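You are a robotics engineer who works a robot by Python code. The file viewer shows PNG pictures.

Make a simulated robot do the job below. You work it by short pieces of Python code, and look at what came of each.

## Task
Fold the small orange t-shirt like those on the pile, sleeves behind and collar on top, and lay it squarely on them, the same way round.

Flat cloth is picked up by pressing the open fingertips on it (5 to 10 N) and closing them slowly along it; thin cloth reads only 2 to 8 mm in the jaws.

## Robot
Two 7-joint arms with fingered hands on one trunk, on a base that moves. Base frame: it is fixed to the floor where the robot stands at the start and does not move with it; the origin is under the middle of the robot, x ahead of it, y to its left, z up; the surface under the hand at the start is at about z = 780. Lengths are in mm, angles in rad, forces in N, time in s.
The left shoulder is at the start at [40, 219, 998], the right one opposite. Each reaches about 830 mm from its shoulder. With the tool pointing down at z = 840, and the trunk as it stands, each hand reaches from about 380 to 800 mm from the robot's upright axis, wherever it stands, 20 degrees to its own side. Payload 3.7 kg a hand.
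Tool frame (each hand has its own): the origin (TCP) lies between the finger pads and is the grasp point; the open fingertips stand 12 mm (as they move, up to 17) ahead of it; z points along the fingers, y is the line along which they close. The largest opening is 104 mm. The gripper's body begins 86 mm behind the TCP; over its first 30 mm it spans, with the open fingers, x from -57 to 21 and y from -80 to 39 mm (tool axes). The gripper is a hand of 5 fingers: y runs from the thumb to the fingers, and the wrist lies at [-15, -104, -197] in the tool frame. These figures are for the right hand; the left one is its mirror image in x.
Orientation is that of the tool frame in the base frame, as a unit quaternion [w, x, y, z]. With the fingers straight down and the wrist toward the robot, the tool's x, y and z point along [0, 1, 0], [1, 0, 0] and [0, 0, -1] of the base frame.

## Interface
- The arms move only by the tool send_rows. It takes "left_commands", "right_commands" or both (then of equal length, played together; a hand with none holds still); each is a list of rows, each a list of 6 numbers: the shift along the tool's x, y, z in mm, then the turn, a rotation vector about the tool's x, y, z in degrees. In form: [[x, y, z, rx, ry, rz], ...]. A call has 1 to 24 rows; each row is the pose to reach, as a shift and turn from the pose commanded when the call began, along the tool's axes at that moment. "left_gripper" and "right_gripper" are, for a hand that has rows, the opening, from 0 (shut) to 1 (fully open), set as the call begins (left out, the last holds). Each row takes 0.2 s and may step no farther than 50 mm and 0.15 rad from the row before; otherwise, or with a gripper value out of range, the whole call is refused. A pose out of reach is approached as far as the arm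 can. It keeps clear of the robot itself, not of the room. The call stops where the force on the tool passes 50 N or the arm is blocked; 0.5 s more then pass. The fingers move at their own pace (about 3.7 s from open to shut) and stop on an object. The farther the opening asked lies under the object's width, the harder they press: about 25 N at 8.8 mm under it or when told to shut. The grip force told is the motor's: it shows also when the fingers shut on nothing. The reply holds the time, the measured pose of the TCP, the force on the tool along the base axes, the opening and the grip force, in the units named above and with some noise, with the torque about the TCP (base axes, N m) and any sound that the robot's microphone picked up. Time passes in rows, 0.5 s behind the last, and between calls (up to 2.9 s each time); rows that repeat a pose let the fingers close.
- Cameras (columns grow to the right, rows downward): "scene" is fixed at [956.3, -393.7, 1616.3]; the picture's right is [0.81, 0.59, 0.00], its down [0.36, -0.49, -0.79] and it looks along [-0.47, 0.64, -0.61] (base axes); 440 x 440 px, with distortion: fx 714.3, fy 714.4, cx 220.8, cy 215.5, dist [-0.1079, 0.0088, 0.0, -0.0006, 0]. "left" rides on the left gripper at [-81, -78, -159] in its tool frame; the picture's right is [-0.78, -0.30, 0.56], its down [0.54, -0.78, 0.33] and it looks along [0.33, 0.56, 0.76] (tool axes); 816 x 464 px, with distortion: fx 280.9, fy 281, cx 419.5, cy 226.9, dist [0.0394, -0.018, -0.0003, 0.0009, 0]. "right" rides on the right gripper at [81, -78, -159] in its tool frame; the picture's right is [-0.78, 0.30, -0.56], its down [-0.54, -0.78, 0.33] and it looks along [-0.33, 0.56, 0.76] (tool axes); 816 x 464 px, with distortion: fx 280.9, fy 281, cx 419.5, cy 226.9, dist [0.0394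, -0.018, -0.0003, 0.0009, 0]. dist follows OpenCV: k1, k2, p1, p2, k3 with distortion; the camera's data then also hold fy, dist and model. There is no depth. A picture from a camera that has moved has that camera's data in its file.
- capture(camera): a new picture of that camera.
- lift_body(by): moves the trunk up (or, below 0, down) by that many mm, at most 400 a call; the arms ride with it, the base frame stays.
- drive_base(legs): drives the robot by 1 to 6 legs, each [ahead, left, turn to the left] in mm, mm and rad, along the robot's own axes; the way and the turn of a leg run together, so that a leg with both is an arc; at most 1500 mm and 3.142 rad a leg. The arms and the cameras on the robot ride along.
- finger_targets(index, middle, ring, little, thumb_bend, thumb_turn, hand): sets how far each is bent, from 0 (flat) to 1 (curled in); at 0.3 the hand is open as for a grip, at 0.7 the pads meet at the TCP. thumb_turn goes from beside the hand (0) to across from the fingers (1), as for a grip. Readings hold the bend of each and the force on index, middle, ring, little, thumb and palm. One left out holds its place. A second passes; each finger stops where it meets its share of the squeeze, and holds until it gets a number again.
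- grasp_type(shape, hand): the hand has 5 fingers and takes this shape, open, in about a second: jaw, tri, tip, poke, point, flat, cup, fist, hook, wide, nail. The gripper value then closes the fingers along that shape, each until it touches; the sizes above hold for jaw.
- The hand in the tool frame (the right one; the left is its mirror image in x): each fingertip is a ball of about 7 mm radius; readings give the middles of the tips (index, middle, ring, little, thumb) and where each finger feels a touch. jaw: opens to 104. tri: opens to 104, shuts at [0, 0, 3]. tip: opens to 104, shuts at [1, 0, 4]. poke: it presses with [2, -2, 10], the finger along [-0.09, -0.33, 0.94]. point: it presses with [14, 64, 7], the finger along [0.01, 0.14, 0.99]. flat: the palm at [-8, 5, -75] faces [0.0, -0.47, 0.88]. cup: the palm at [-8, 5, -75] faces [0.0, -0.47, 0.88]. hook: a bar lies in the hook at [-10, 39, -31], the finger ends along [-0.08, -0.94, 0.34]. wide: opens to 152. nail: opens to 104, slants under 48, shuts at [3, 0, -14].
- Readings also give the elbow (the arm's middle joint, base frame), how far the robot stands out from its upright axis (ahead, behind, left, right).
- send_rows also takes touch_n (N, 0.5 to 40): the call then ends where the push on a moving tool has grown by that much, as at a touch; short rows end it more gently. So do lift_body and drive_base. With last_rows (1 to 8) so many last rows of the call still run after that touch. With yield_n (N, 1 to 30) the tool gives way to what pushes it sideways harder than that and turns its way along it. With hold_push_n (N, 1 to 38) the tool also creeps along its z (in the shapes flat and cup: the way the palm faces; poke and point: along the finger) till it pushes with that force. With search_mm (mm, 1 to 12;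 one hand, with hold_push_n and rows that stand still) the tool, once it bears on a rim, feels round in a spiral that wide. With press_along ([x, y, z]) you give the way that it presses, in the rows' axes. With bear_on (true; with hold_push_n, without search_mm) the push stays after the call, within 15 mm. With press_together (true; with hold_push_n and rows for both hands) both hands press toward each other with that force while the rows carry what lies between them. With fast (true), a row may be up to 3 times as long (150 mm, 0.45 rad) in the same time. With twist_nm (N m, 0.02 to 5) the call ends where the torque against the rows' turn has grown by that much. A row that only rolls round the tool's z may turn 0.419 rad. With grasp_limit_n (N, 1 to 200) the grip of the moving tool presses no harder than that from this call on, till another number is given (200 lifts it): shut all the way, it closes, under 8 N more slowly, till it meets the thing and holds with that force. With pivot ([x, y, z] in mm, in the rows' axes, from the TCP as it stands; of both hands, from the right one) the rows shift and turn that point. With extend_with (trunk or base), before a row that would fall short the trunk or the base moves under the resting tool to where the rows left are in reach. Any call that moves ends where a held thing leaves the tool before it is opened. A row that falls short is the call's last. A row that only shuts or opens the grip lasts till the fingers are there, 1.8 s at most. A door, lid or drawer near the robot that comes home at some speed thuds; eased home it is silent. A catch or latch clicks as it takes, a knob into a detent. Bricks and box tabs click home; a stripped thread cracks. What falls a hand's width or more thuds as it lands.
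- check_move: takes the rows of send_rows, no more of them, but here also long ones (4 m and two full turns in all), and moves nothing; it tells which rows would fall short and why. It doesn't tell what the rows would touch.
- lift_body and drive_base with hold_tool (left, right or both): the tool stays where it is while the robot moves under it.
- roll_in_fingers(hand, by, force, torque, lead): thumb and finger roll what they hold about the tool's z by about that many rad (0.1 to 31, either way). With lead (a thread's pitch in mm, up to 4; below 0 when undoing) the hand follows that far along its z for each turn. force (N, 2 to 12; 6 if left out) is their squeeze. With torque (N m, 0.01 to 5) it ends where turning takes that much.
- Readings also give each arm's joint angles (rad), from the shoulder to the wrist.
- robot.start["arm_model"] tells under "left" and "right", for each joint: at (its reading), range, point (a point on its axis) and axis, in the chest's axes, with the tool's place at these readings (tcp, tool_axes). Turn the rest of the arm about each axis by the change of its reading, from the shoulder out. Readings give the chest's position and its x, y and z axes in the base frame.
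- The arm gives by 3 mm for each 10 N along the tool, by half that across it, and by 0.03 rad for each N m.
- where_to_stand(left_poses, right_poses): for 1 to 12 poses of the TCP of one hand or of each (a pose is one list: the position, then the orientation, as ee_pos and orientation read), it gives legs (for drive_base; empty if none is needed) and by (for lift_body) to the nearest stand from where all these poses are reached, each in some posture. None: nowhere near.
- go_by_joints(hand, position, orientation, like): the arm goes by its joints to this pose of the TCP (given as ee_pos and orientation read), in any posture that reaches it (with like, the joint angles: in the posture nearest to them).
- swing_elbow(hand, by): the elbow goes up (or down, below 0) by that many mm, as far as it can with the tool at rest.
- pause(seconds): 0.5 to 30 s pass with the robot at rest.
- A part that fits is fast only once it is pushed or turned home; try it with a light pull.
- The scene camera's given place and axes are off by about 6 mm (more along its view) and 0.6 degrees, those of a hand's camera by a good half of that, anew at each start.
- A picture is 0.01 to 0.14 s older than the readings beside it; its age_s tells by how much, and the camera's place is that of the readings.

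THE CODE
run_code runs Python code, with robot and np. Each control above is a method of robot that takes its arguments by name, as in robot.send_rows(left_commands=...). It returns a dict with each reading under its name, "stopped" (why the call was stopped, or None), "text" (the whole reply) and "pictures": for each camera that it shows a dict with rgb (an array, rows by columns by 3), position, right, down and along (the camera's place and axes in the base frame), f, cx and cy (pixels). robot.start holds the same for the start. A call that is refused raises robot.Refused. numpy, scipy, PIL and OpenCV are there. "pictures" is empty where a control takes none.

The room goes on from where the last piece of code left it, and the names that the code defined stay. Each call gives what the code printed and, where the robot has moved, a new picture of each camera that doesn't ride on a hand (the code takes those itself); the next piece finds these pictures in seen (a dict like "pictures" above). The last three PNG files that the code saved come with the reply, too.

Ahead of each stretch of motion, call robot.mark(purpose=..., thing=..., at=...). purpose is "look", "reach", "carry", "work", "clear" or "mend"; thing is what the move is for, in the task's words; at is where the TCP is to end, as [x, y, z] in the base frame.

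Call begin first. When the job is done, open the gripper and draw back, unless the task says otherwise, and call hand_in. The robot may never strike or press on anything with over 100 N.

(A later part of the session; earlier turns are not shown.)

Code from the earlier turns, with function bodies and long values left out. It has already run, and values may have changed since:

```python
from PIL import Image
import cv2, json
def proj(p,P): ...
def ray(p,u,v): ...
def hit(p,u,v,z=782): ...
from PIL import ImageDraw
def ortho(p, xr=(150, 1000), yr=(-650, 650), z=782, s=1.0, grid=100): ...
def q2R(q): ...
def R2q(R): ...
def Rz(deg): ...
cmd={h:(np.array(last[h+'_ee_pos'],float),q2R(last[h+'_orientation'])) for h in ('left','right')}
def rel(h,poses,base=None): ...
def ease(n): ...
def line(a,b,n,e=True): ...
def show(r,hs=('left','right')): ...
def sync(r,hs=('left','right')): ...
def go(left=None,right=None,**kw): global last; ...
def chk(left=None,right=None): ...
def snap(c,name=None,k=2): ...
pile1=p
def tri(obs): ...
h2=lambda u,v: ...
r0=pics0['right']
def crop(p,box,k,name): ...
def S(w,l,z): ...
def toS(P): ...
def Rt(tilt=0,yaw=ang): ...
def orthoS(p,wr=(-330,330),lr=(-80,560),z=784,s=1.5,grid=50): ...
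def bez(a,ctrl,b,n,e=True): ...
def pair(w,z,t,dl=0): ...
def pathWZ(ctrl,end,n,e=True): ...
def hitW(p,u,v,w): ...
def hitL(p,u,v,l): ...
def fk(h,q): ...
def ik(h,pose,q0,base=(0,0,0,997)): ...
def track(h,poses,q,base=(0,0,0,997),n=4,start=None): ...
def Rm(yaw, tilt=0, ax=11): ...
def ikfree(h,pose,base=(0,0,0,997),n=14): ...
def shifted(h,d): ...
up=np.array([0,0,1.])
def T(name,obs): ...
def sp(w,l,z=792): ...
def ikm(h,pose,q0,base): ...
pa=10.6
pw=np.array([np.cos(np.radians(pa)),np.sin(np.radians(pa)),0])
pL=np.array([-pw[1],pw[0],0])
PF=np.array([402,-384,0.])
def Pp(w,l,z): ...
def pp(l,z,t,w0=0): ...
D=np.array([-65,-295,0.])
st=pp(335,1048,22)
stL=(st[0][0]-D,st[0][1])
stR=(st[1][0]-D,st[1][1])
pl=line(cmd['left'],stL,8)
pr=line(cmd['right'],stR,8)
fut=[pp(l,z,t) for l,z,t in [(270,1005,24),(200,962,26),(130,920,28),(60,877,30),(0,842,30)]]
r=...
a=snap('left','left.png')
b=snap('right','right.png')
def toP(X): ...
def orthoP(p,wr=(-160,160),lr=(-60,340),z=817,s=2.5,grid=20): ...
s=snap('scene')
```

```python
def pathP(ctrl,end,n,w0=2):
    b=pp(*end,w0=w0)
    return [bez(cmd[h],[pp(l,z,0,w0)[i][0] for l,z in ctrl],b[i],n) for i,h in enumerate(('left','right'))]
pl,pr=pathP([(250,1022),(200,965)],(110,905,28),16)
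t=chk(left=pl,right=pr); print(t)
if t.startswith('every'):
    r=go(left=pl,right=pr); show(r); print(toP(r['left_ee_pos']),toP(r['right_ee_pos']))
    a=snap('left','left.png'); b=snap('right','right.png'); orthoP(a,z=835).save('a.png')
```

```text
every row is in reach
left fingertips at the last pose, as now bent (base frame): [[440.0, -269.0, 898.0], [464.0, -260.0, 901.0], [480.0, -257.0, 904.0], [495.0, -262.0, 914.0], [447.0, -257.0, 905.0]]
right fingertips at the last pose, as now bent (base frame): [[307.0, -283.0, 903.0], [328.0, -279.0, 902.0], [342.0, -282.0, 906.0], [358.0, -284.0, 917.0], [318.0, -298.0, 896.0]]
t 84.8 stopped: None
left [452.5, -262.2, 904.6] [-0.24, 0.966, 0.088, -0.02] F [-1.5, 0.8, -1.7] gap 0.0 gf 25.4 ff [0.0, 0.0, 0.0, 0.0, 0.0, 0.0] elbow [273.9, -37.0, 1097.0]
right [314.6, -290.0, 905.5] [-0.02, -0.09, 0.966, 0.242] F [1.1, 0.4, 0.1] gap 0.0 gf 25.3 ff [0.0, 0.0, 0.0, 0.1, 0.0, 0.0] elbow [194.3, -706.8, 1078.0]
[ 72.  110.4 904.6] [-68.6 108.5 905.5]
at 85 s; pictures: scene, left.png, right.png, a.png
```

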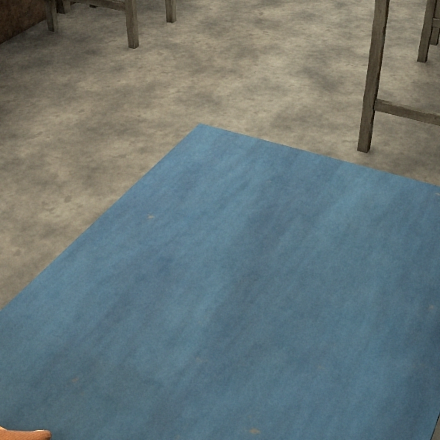

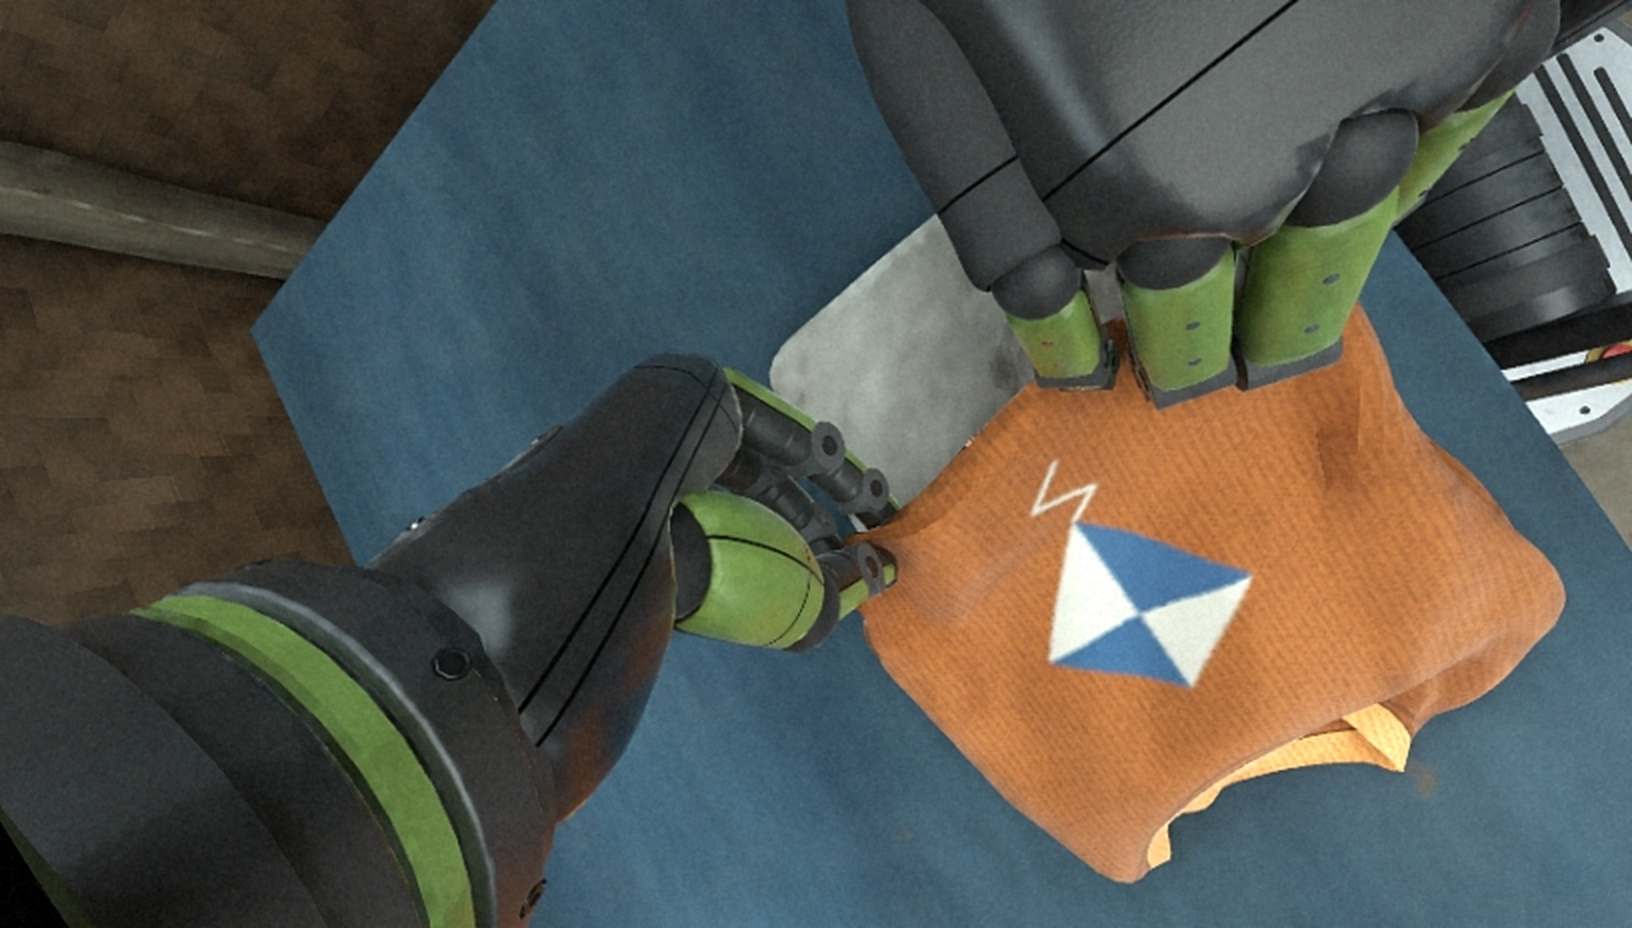

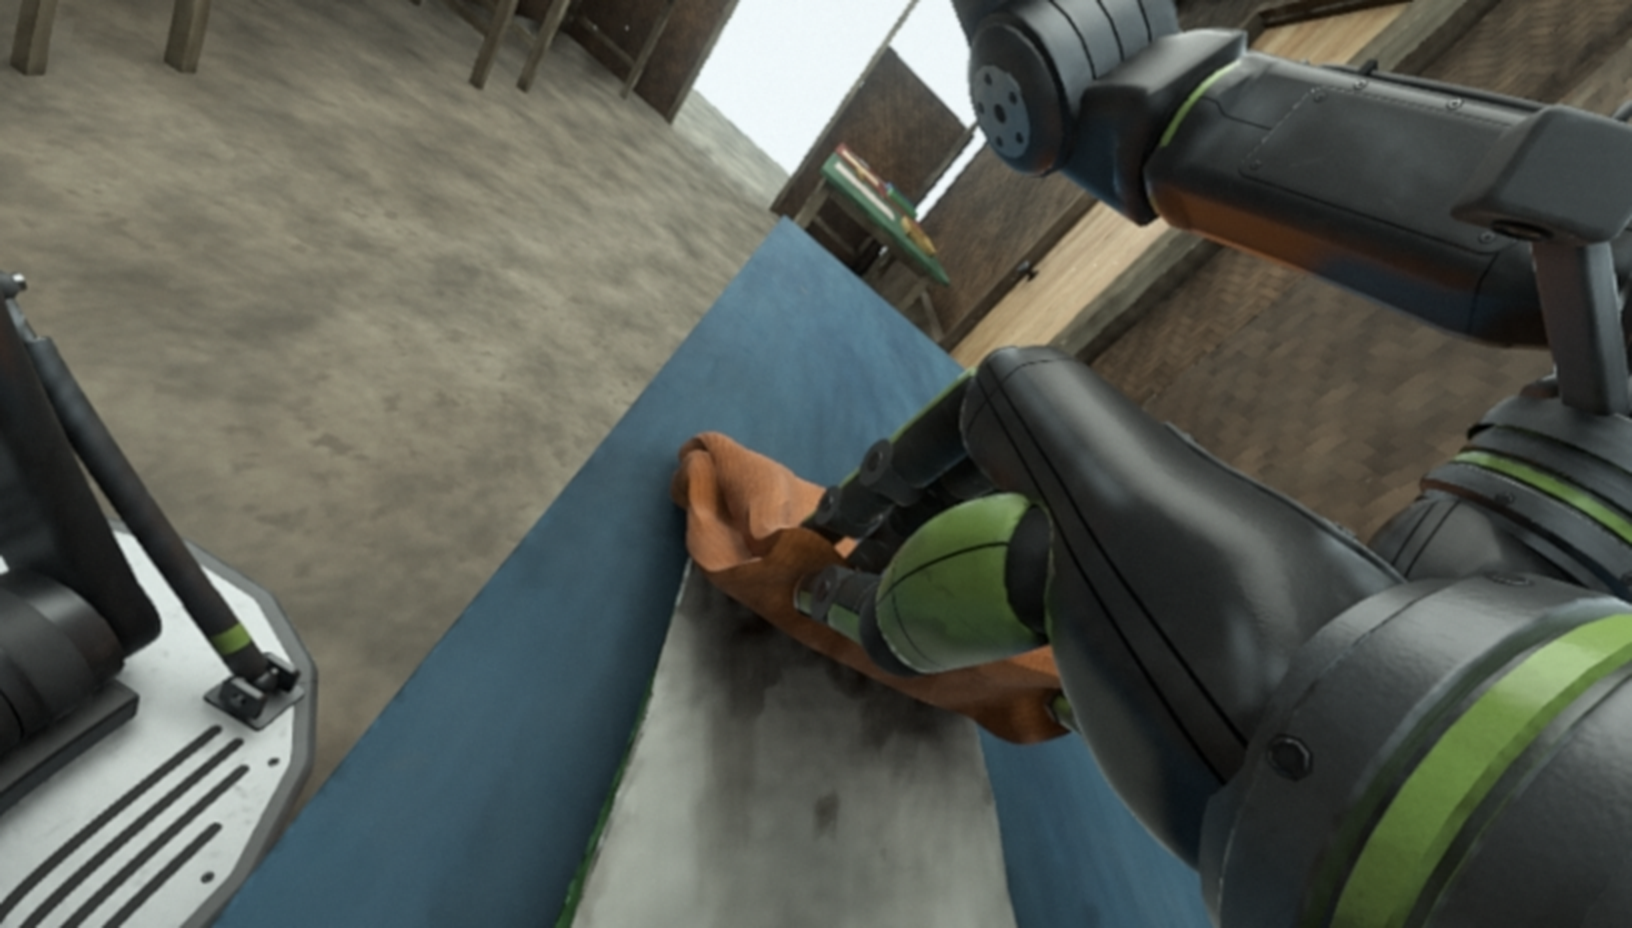

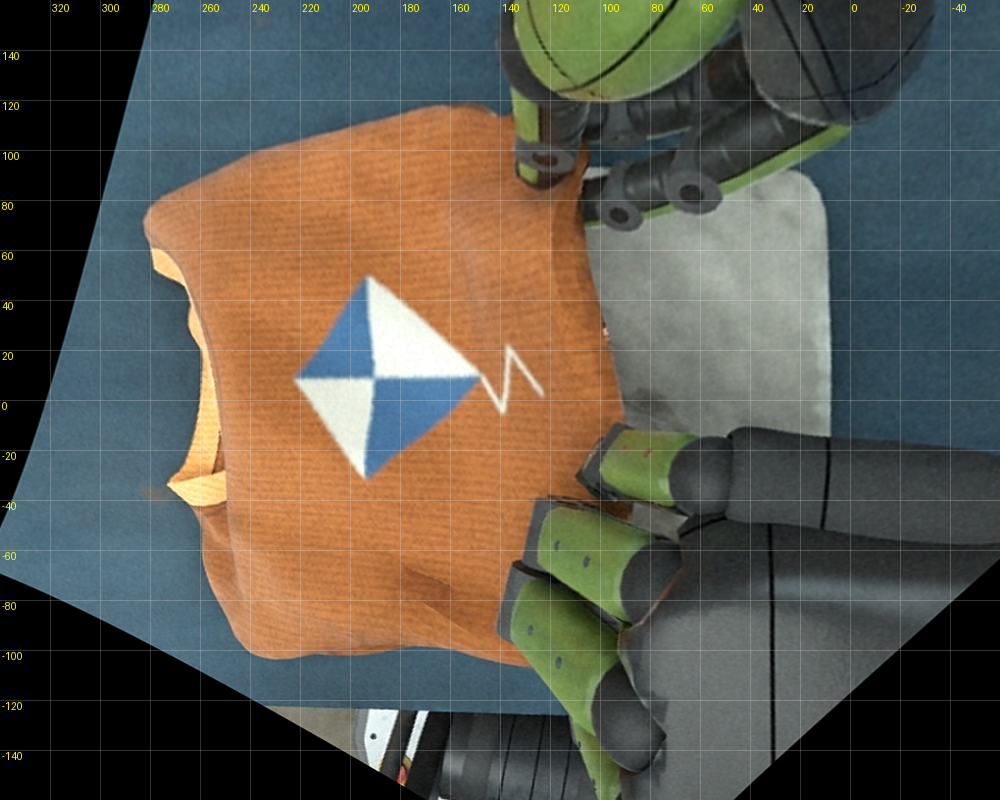

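```python
pl,pr=pathP([(45,880)],(12,847,30),9)
t=chk(left=pl,right=pr); print(t)
if t.startswith('every'):
    r=go(left=pl,right=pr); show(r); print(toP(r['left_ee_pos']),toP(r['right_ee_pos']))
    a=snap('left','left.png'); b=snap('right','right.png'); orthoP(a,z=835).save('a.png')
```

```text
every row is in reach
left fingertips at the last pose, as now bent (base frame): [[458.0, -364.0, 840.0], [481.0, -356.0, 842.0], [499.0, -354.0, 846.0], [514.0, -359.0, 856.0], [465.0, -352.0, 847.0]]
right fingertips at the last pose, as now bent (base frame): [[325.0, -378.0, 846.0], [346.0, -376.0, 844.0], [360.0, -378.0, 847.0], [376.0, -381.0, 859.0], [335.0, -393.0, 839.0]]
t 87.1 stopped: None
left [471.5, -358.8, 846.2] [-0.256, 0.962, 0.089, -0.024] F [-2.0, 1.5, -0.6] gap 0.0 gf 24.7 ff [0.0, 0.0, 0.0, 0.0, 0.1, 0.1] elbow [267.9, -170.8, 1118.9]
right [332.4, -385.5, 847.8] [-0.023, -0.09, 0.962, 0.258] F [0.4, 1.6, 3.0] gap 0.0 gf 24.3 ff [0.0, 0.0, 0.0, 0.0, 0.0, 0.0] elbow [155.1, -733.0, 1060.0]
[ 72.9  12.  846.2] [-68.7  11.3 847.8]
at 88 s; pictures: scene, left.png, right.png, a.png
```

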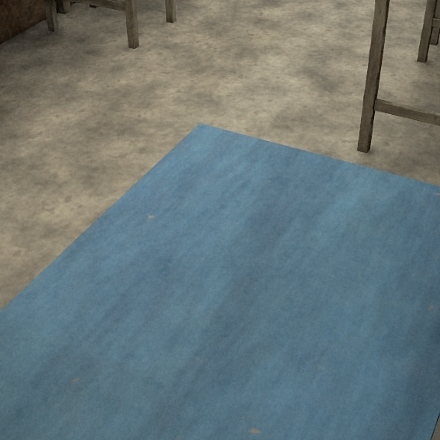

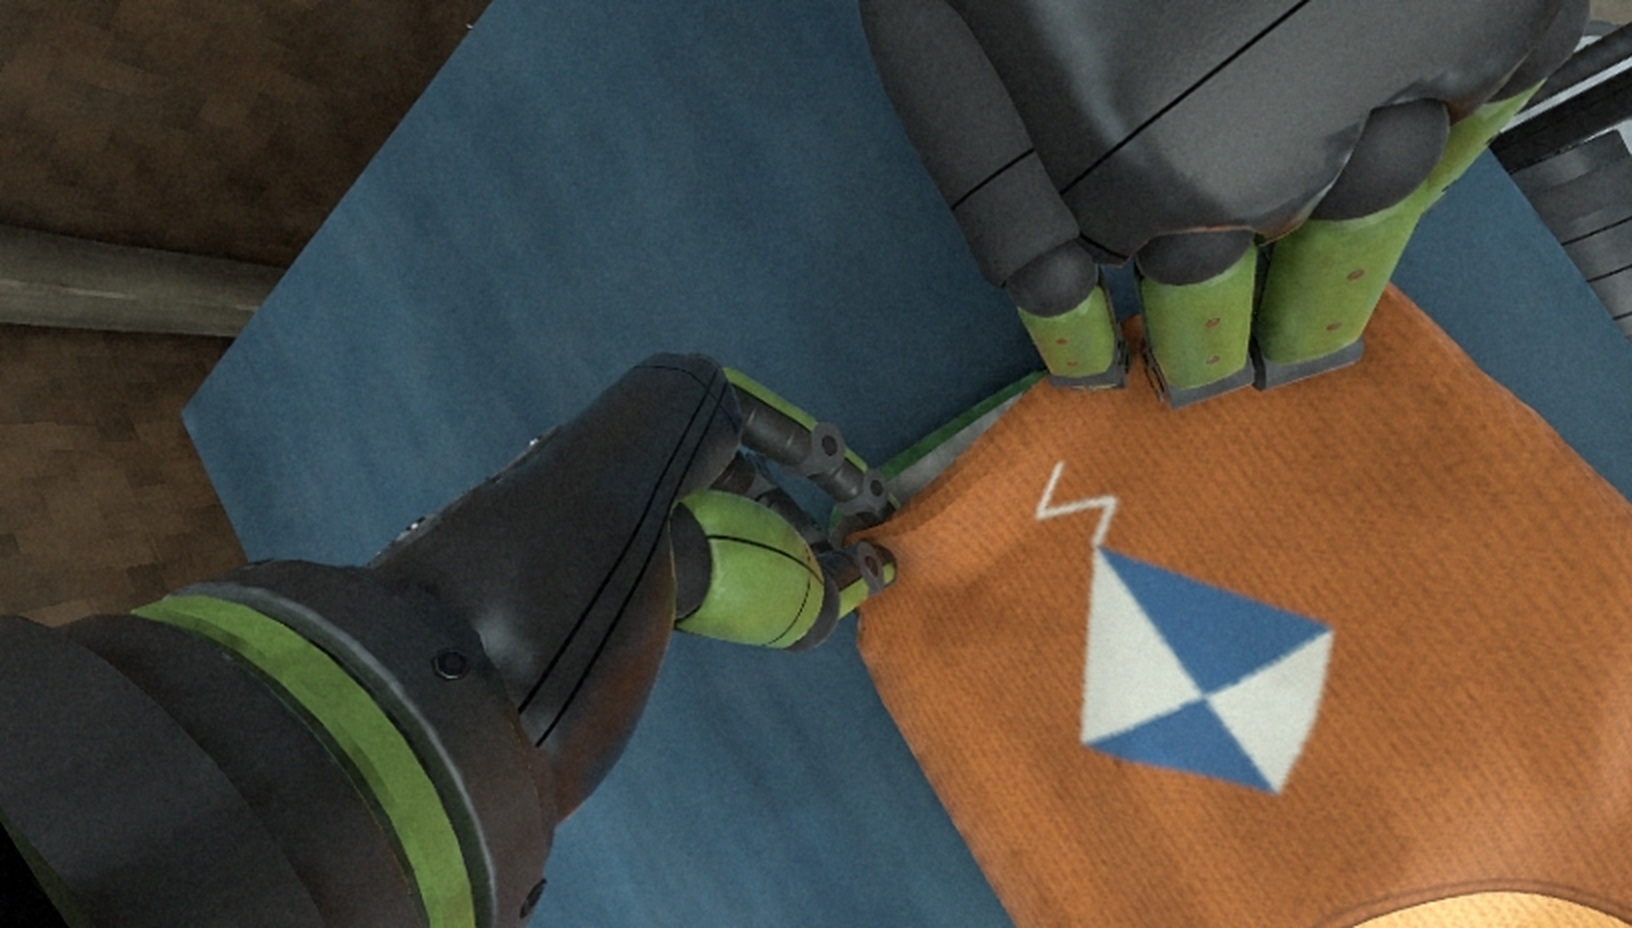

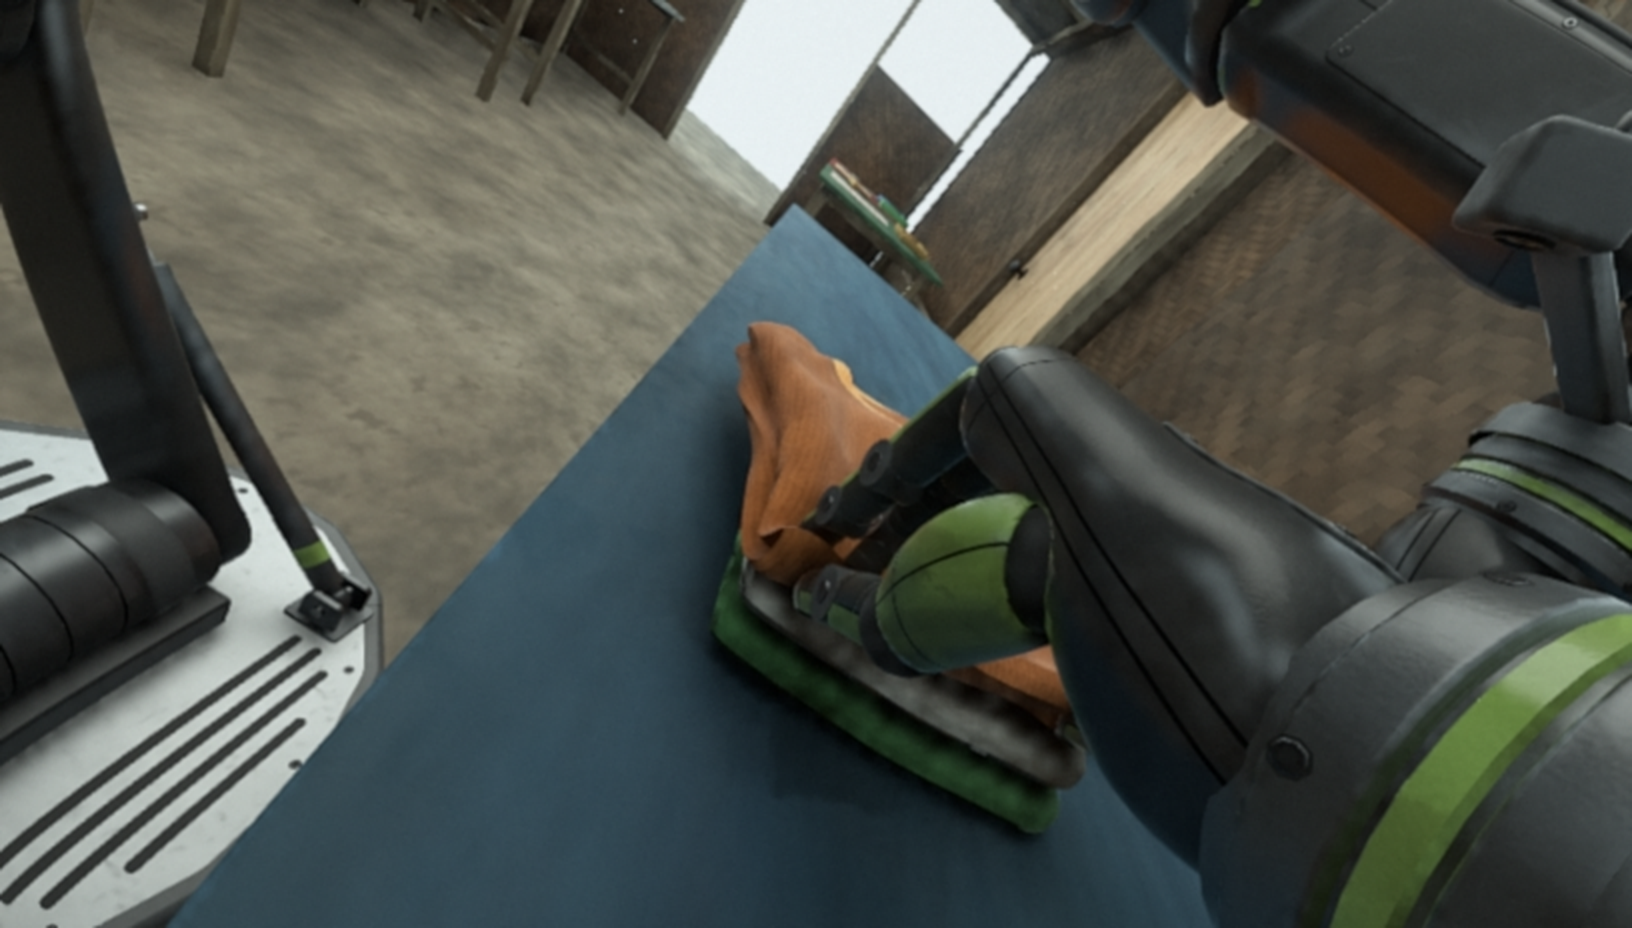

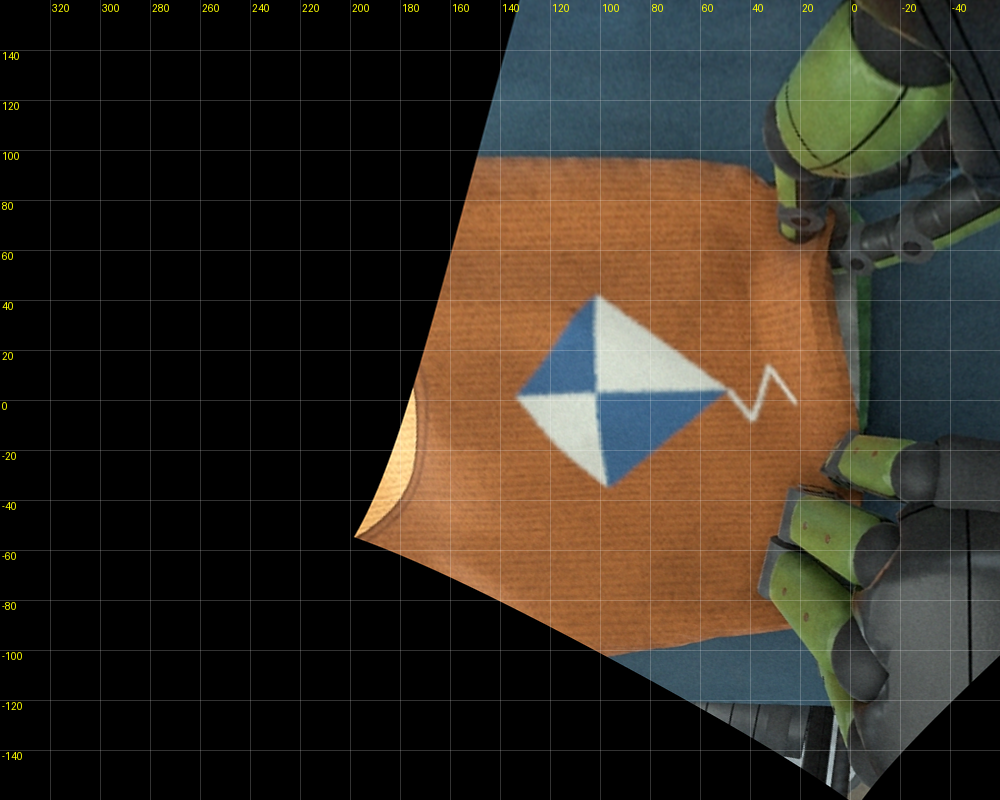

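```python
eL=(Pp(72,3,848),cmd['left'][1]); eR=(Pp(-68,7,849),cmd['right'][1])
pl0=line(cmd['left'],eL,2); pr0=line(cmd['right'],eR,2)
def off(e,l,z): return (e[0]+pL*l+up*z,e[1])
steps=[(0,0.5),(0,1.5),(0,3),(0,4),(-1,5.5)]
pl=[off(eL,l,z) for l,z in steps]; pr=[off(eR,l,z) for l,z in steps]
pl+=bez(pl[-1],[Pp(72,-32,895),Pp(85,-15,950)],(Pp(110,45,1010),Rm(pa-85,5,pa)),12)
pr+=bez(pr[-1],[Pp(-68,-35,885),Pp(-68,-70,930)],(Pp(-60,-120,1000),Rm(pa+70,8,pa)),12)
t=chk(left=pl0+pl,right=pr0+pr); print(t)
if t.startswith('every'):
    r=go(left=pl0,right=pr0); show(r)
    robot.mark(purpose="clear",thing="the folded orange t-shirt on the pile",at=list(map(float,pr[-1][0])))
    r=go(left=pl,right=pr,left_gripper=0.6,right_gripper=0.6); show(r)
    a=snap('left','left.png'); b=snap('right','right.png'); orthoP(a,z=835).save('a.png')
```

```text
every row is in reach
left fingertips at the last pose, as now bent (base frame): [[499.0, -330.0, 1003.0], [514.0, -315.0, 1007.0], [529.0, -312.0, 1010.0], [543.0, -311.0, 1022.0], [499.0, -316.0, 1008.0]]
right fingertips at the last pose, as now bent (base frame): [[359.0, -505.0, 996.0], [379.0, -510.0, 994.0], [393.0, -516.0, 998.0], [408.0, -519.0, 1010.0], [363.0, -524.0, 996.0]]
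t 88.6 stopped: None
left [472.9, -368.2, 847.1] [-0.256, 0.962, 0.089, -0.024] F [-2.4, 1.7, -1.5] gap 0.0 gf 24.8 ff [0.1, 0.1, 0.1, 0.1, 0.0, 0.0] elbow [262.1, -187.9, 1123.0]
right [333.6, -391.0, 849.1] [-0.022, -0.09, 0.962, 0.257] F [0.6, 1.2, 2.0] gap 0.0 gf 24.9 ff [0.1, 0.0, 0.1, 0.0, 0.1, 0.0] elbow [154.1, -734.9, 1061.8]
t 94.1 stopped: None
left [502.4, -319.8, 1009.3] [-0.046, 0.99, 0.135, -0.001] F [-0.2, 0.1, -0.5] gap 61.6 gf 0.1 ff [0.0, 0.1, 0.0, 0.0, 0.0, 0.1] elbow [289.1, -20.9, 1176.0]
right [365.3, -511.8, 999.8] [-0.02, 0.081, 0.994, 0.07] F [-0.6, -0.4, 0.9] gap 63.4 gf 0.0 ff [0.0, 0.0, 0.1, 0.1, 0.1, 0.0] elbow [115.2, -797.0, 1173.0]
at 94 s; pictures: scene, left.png, right.png, a.png
```

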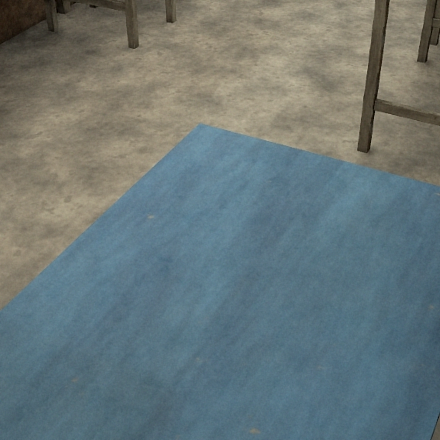

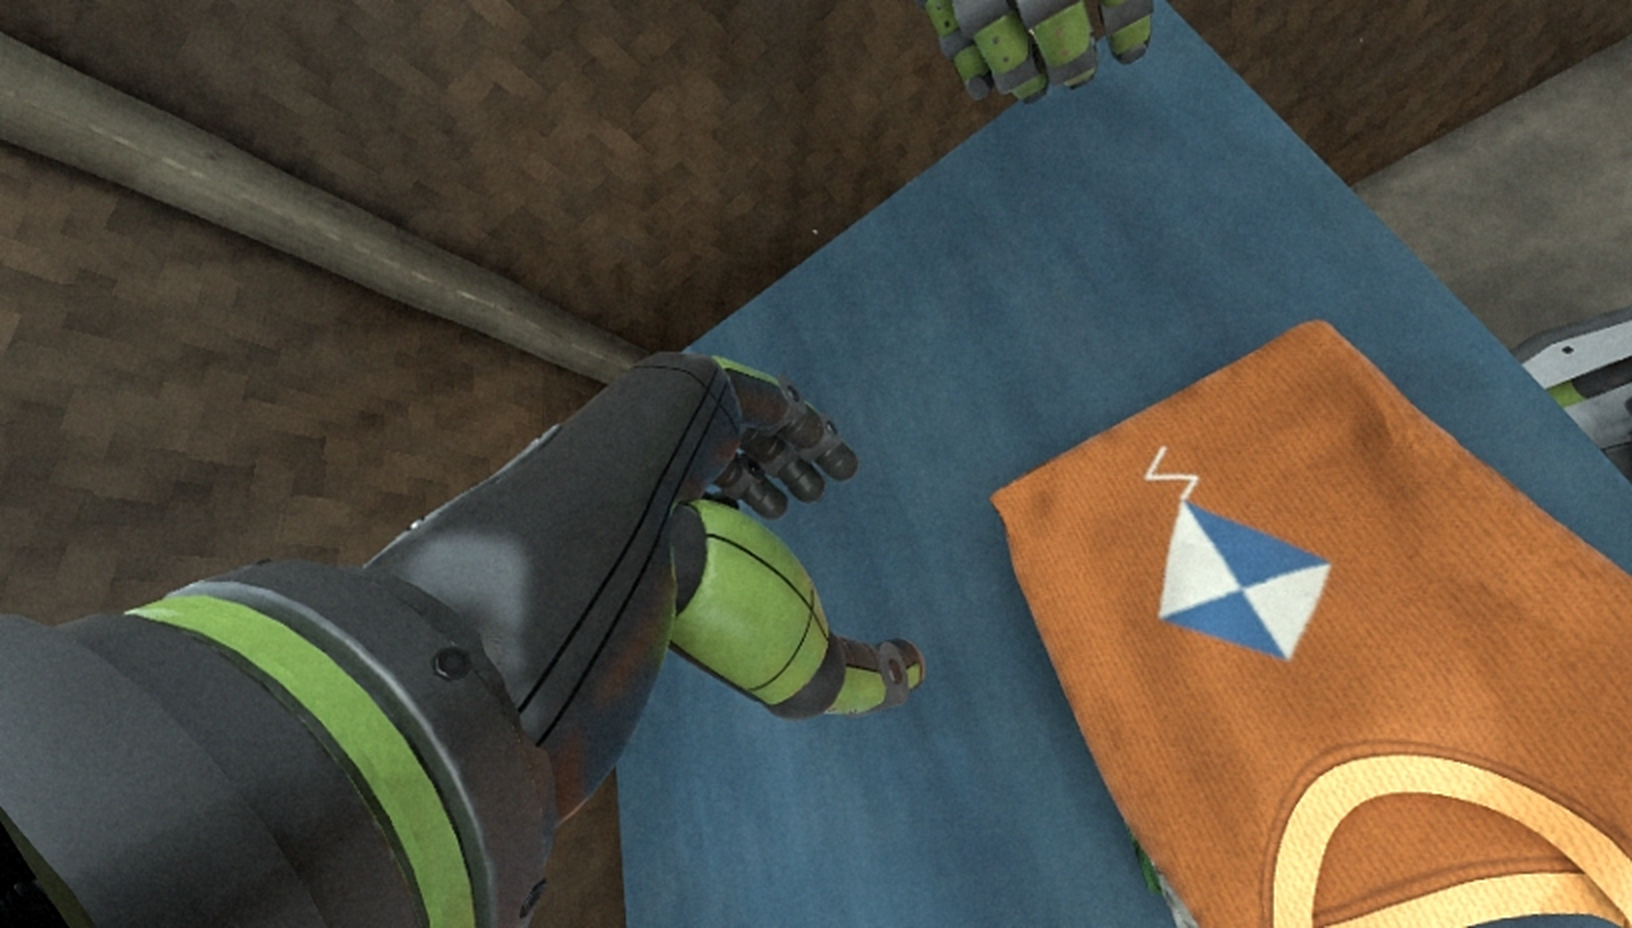

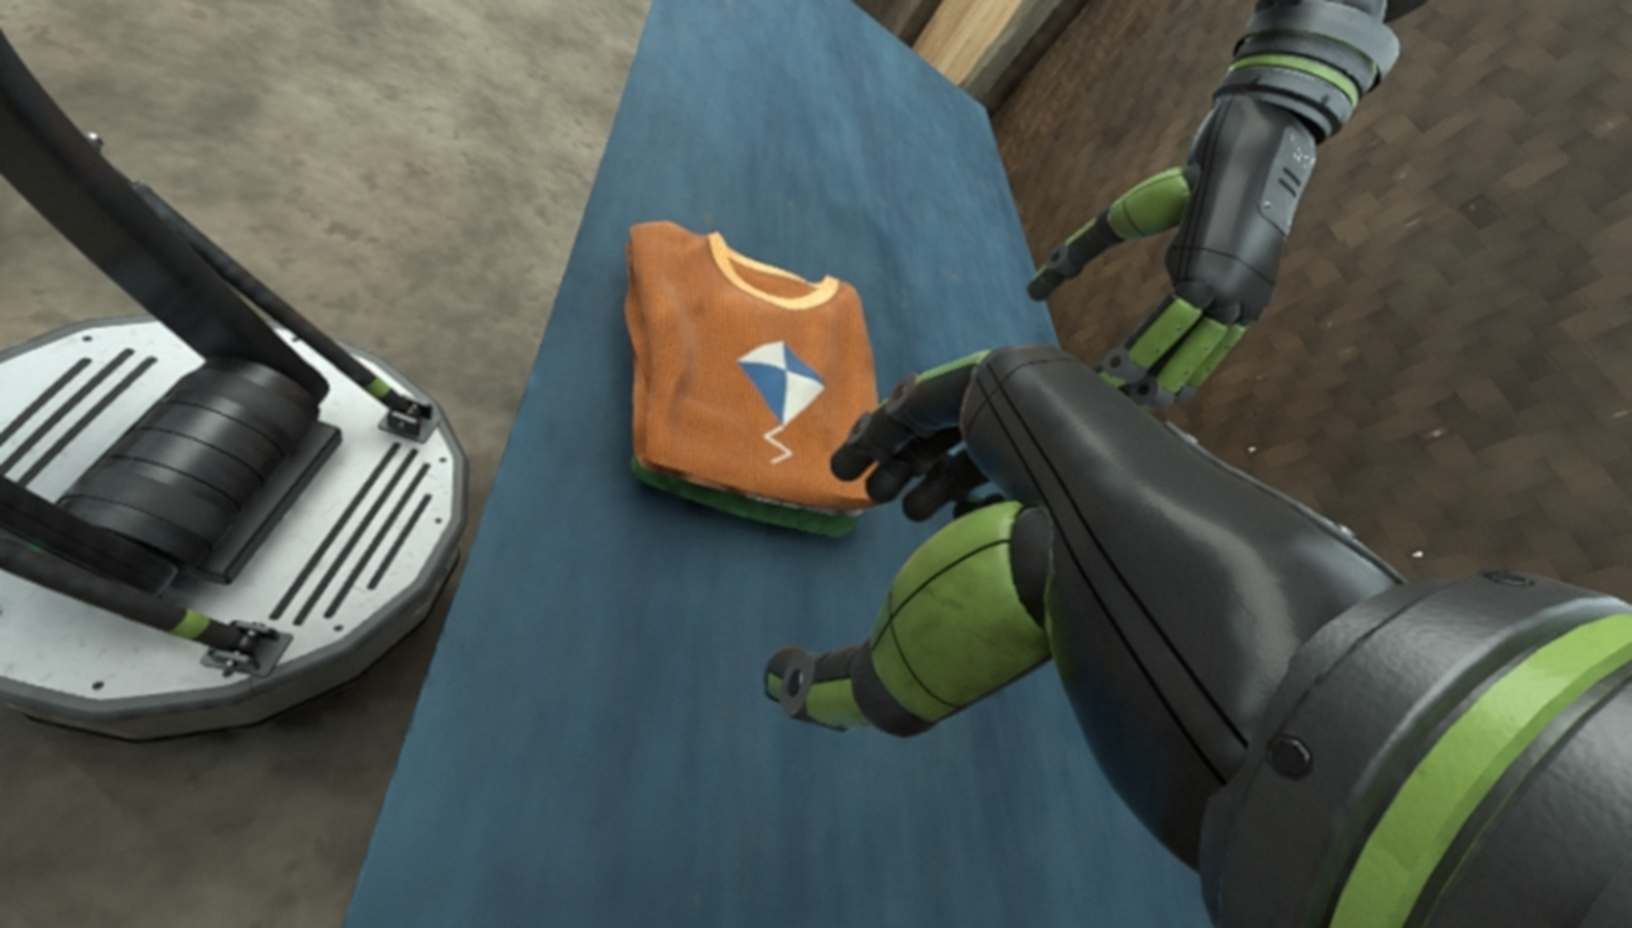

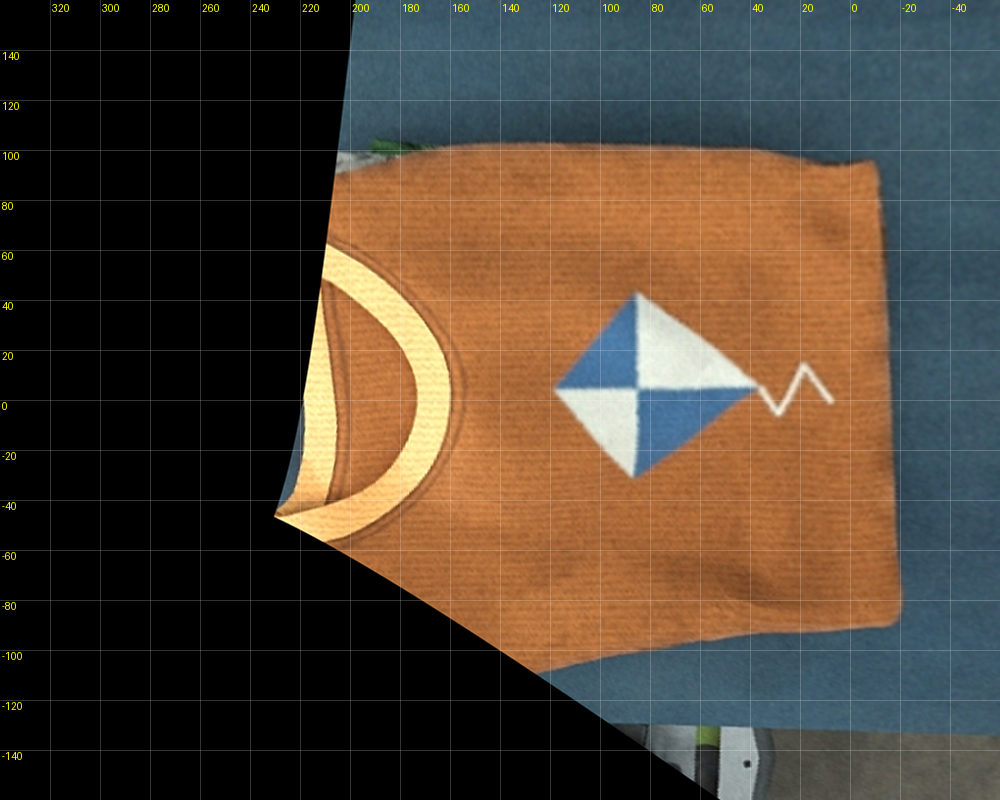

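```python
fin=(a,b)
for nm,obs in (('kite c',[(a,*h2(1242,589)),(b,*h2(785,371))]),('kite tail',[(a,*h2(1185,499)),(b,*h2(783,426))]),('kite top',[(a,*h2(1290,660)),(b,*h2(783,341))]),('kite near',[(a,*h2(1330,565)),(b,*h2(738,361))]),('kite far',[(a,*h2(1159,617)),(b,*h2(825,386))]),('tail end',[(a,*h2(1164,448)),(b,*h2(772,462))]),('near fold corner',[(a,*h2(1320,322)),(b,*h2(640,460))]),('collar low',[(a,*h2(1385,757)),(b,*h2(780,306))])):
    X,e=tri(obs); print(nm,toP(X),e)
orthoP(b,z=832).save('a.png'); crop(b,(290,90,470,290),5,'b.png')
print(toP(a['position']),toP(b['position']))
```

```text
kite c [  3.4  88.  860.2] [array([3.9, 0.6]), array([1.4, 1.3])]
kite tail [  3.5  41.7 854.6] [array([2.5, 0.2]), array([1.1, 0.9])]
kite top [  2.7 119.  858.8] [array([4. , 0.8]), array([1.2, 1.2])]
kite near [-30.8  89.9 850.9] [array([4.8, 0.5]), array([1.5, 1.5])]
kite far [ 39.4  87.7 860.1] [array([3.1, 0.6]), array([1.2, 1. ])]
tail end [ -1.7  13.1 848.2] [array([2.8, 0.2]), array([1.4, 1.1])]
near fold corner [-88.4 -10.3 847.2] [array([ 6.7, -0.8]), array([3.1, 2.7])]
collar low [ -3.4 156.1 860.8] [array([-2.1, -0.6]), array([-0.5, -0.6])]
[  22.8  101.4 1174.2] [-164.  -186.9 1150.3]
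at 94 s; pictures: a.png, b.png
```

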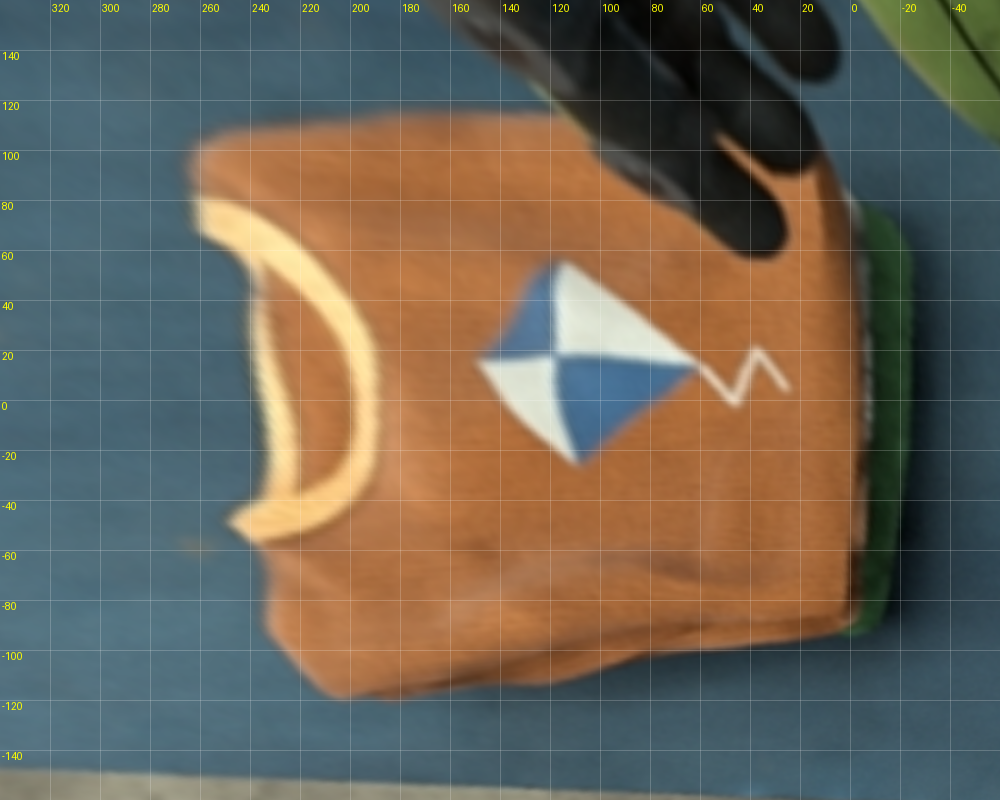

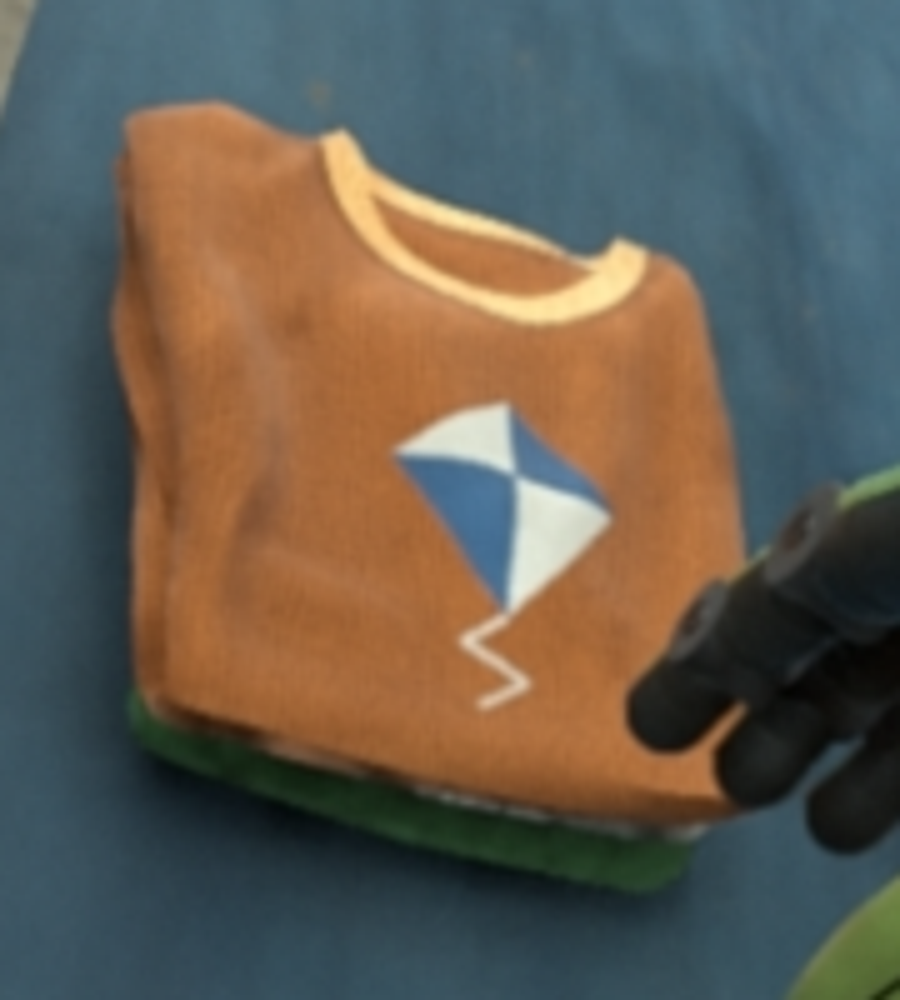

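```python
tL=(Pp(110,250,1060),Rm(pa-80,0,pa)); tR=(cmd['right'][0]+[-10,-10,40],cmd['right'][1])
pl=line(cmd['left'],tL,8); pr=line(cmd['right'],tR,8)
t=chk(left=pl,right=pr); print(t)
if t.startswith('every'):
    robot.mark(purpose="clear",thing="the folded orange t-shirt on the pile",at=list(map(float,tL[0])))
    r=go(left=pl,right=pr,left_gripper=1,right_gripper=1); show(r)
    a=snap('left','left.png'); orthoP(a,z=838).save('a.png'); b=snap('right'); crop(b,(290,90,470,290),5,'b.png')
```

```text
every row is in reach
left fingertips at the last pose, as now bent (base frame): [[472.0, -156.0, 1055.0], [488.0, -150.0, 1055.0], [504.0, -144.0, 1059.0], [519.0, -141.0, 1072.0], [450.0, -81.0, 1056.0]]
right fingertips at the last pose, as now bent (base frame): [[355.0, -484.0, 1041.0], [372.0, -486.0, 1041.0], [389.0, -489.0, 1044.0], [404.0, -492.0, 1055.0], [348.0, -561.0, 1032.0]]
t 96.8 stopped: None
left [464.1, -117.7, 1059.9] [-0.002, 0.984, 0.181, 0.0] F [0.0, 0.1, -0.3] gap 100.1 gf 0.0 ff [0.0, 0.0, 0.0, 0.0, 0.1, 0.0] elbow [206.9, 142.9, 1172.1]
right [354.5, -523.1, 1039.7] [-0.019, 0.081, 0.994, 0.07] F [-0.2, 0.0, 0.1] gap 95.0 gf 0.1 ff [0.0, 0.1, 0.1, 0.1, 0.0, 0.1] elbow [104.0, -803.2, 1184.0]
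at 99 s; pictures: scene, left.png, a.png, b.png
```

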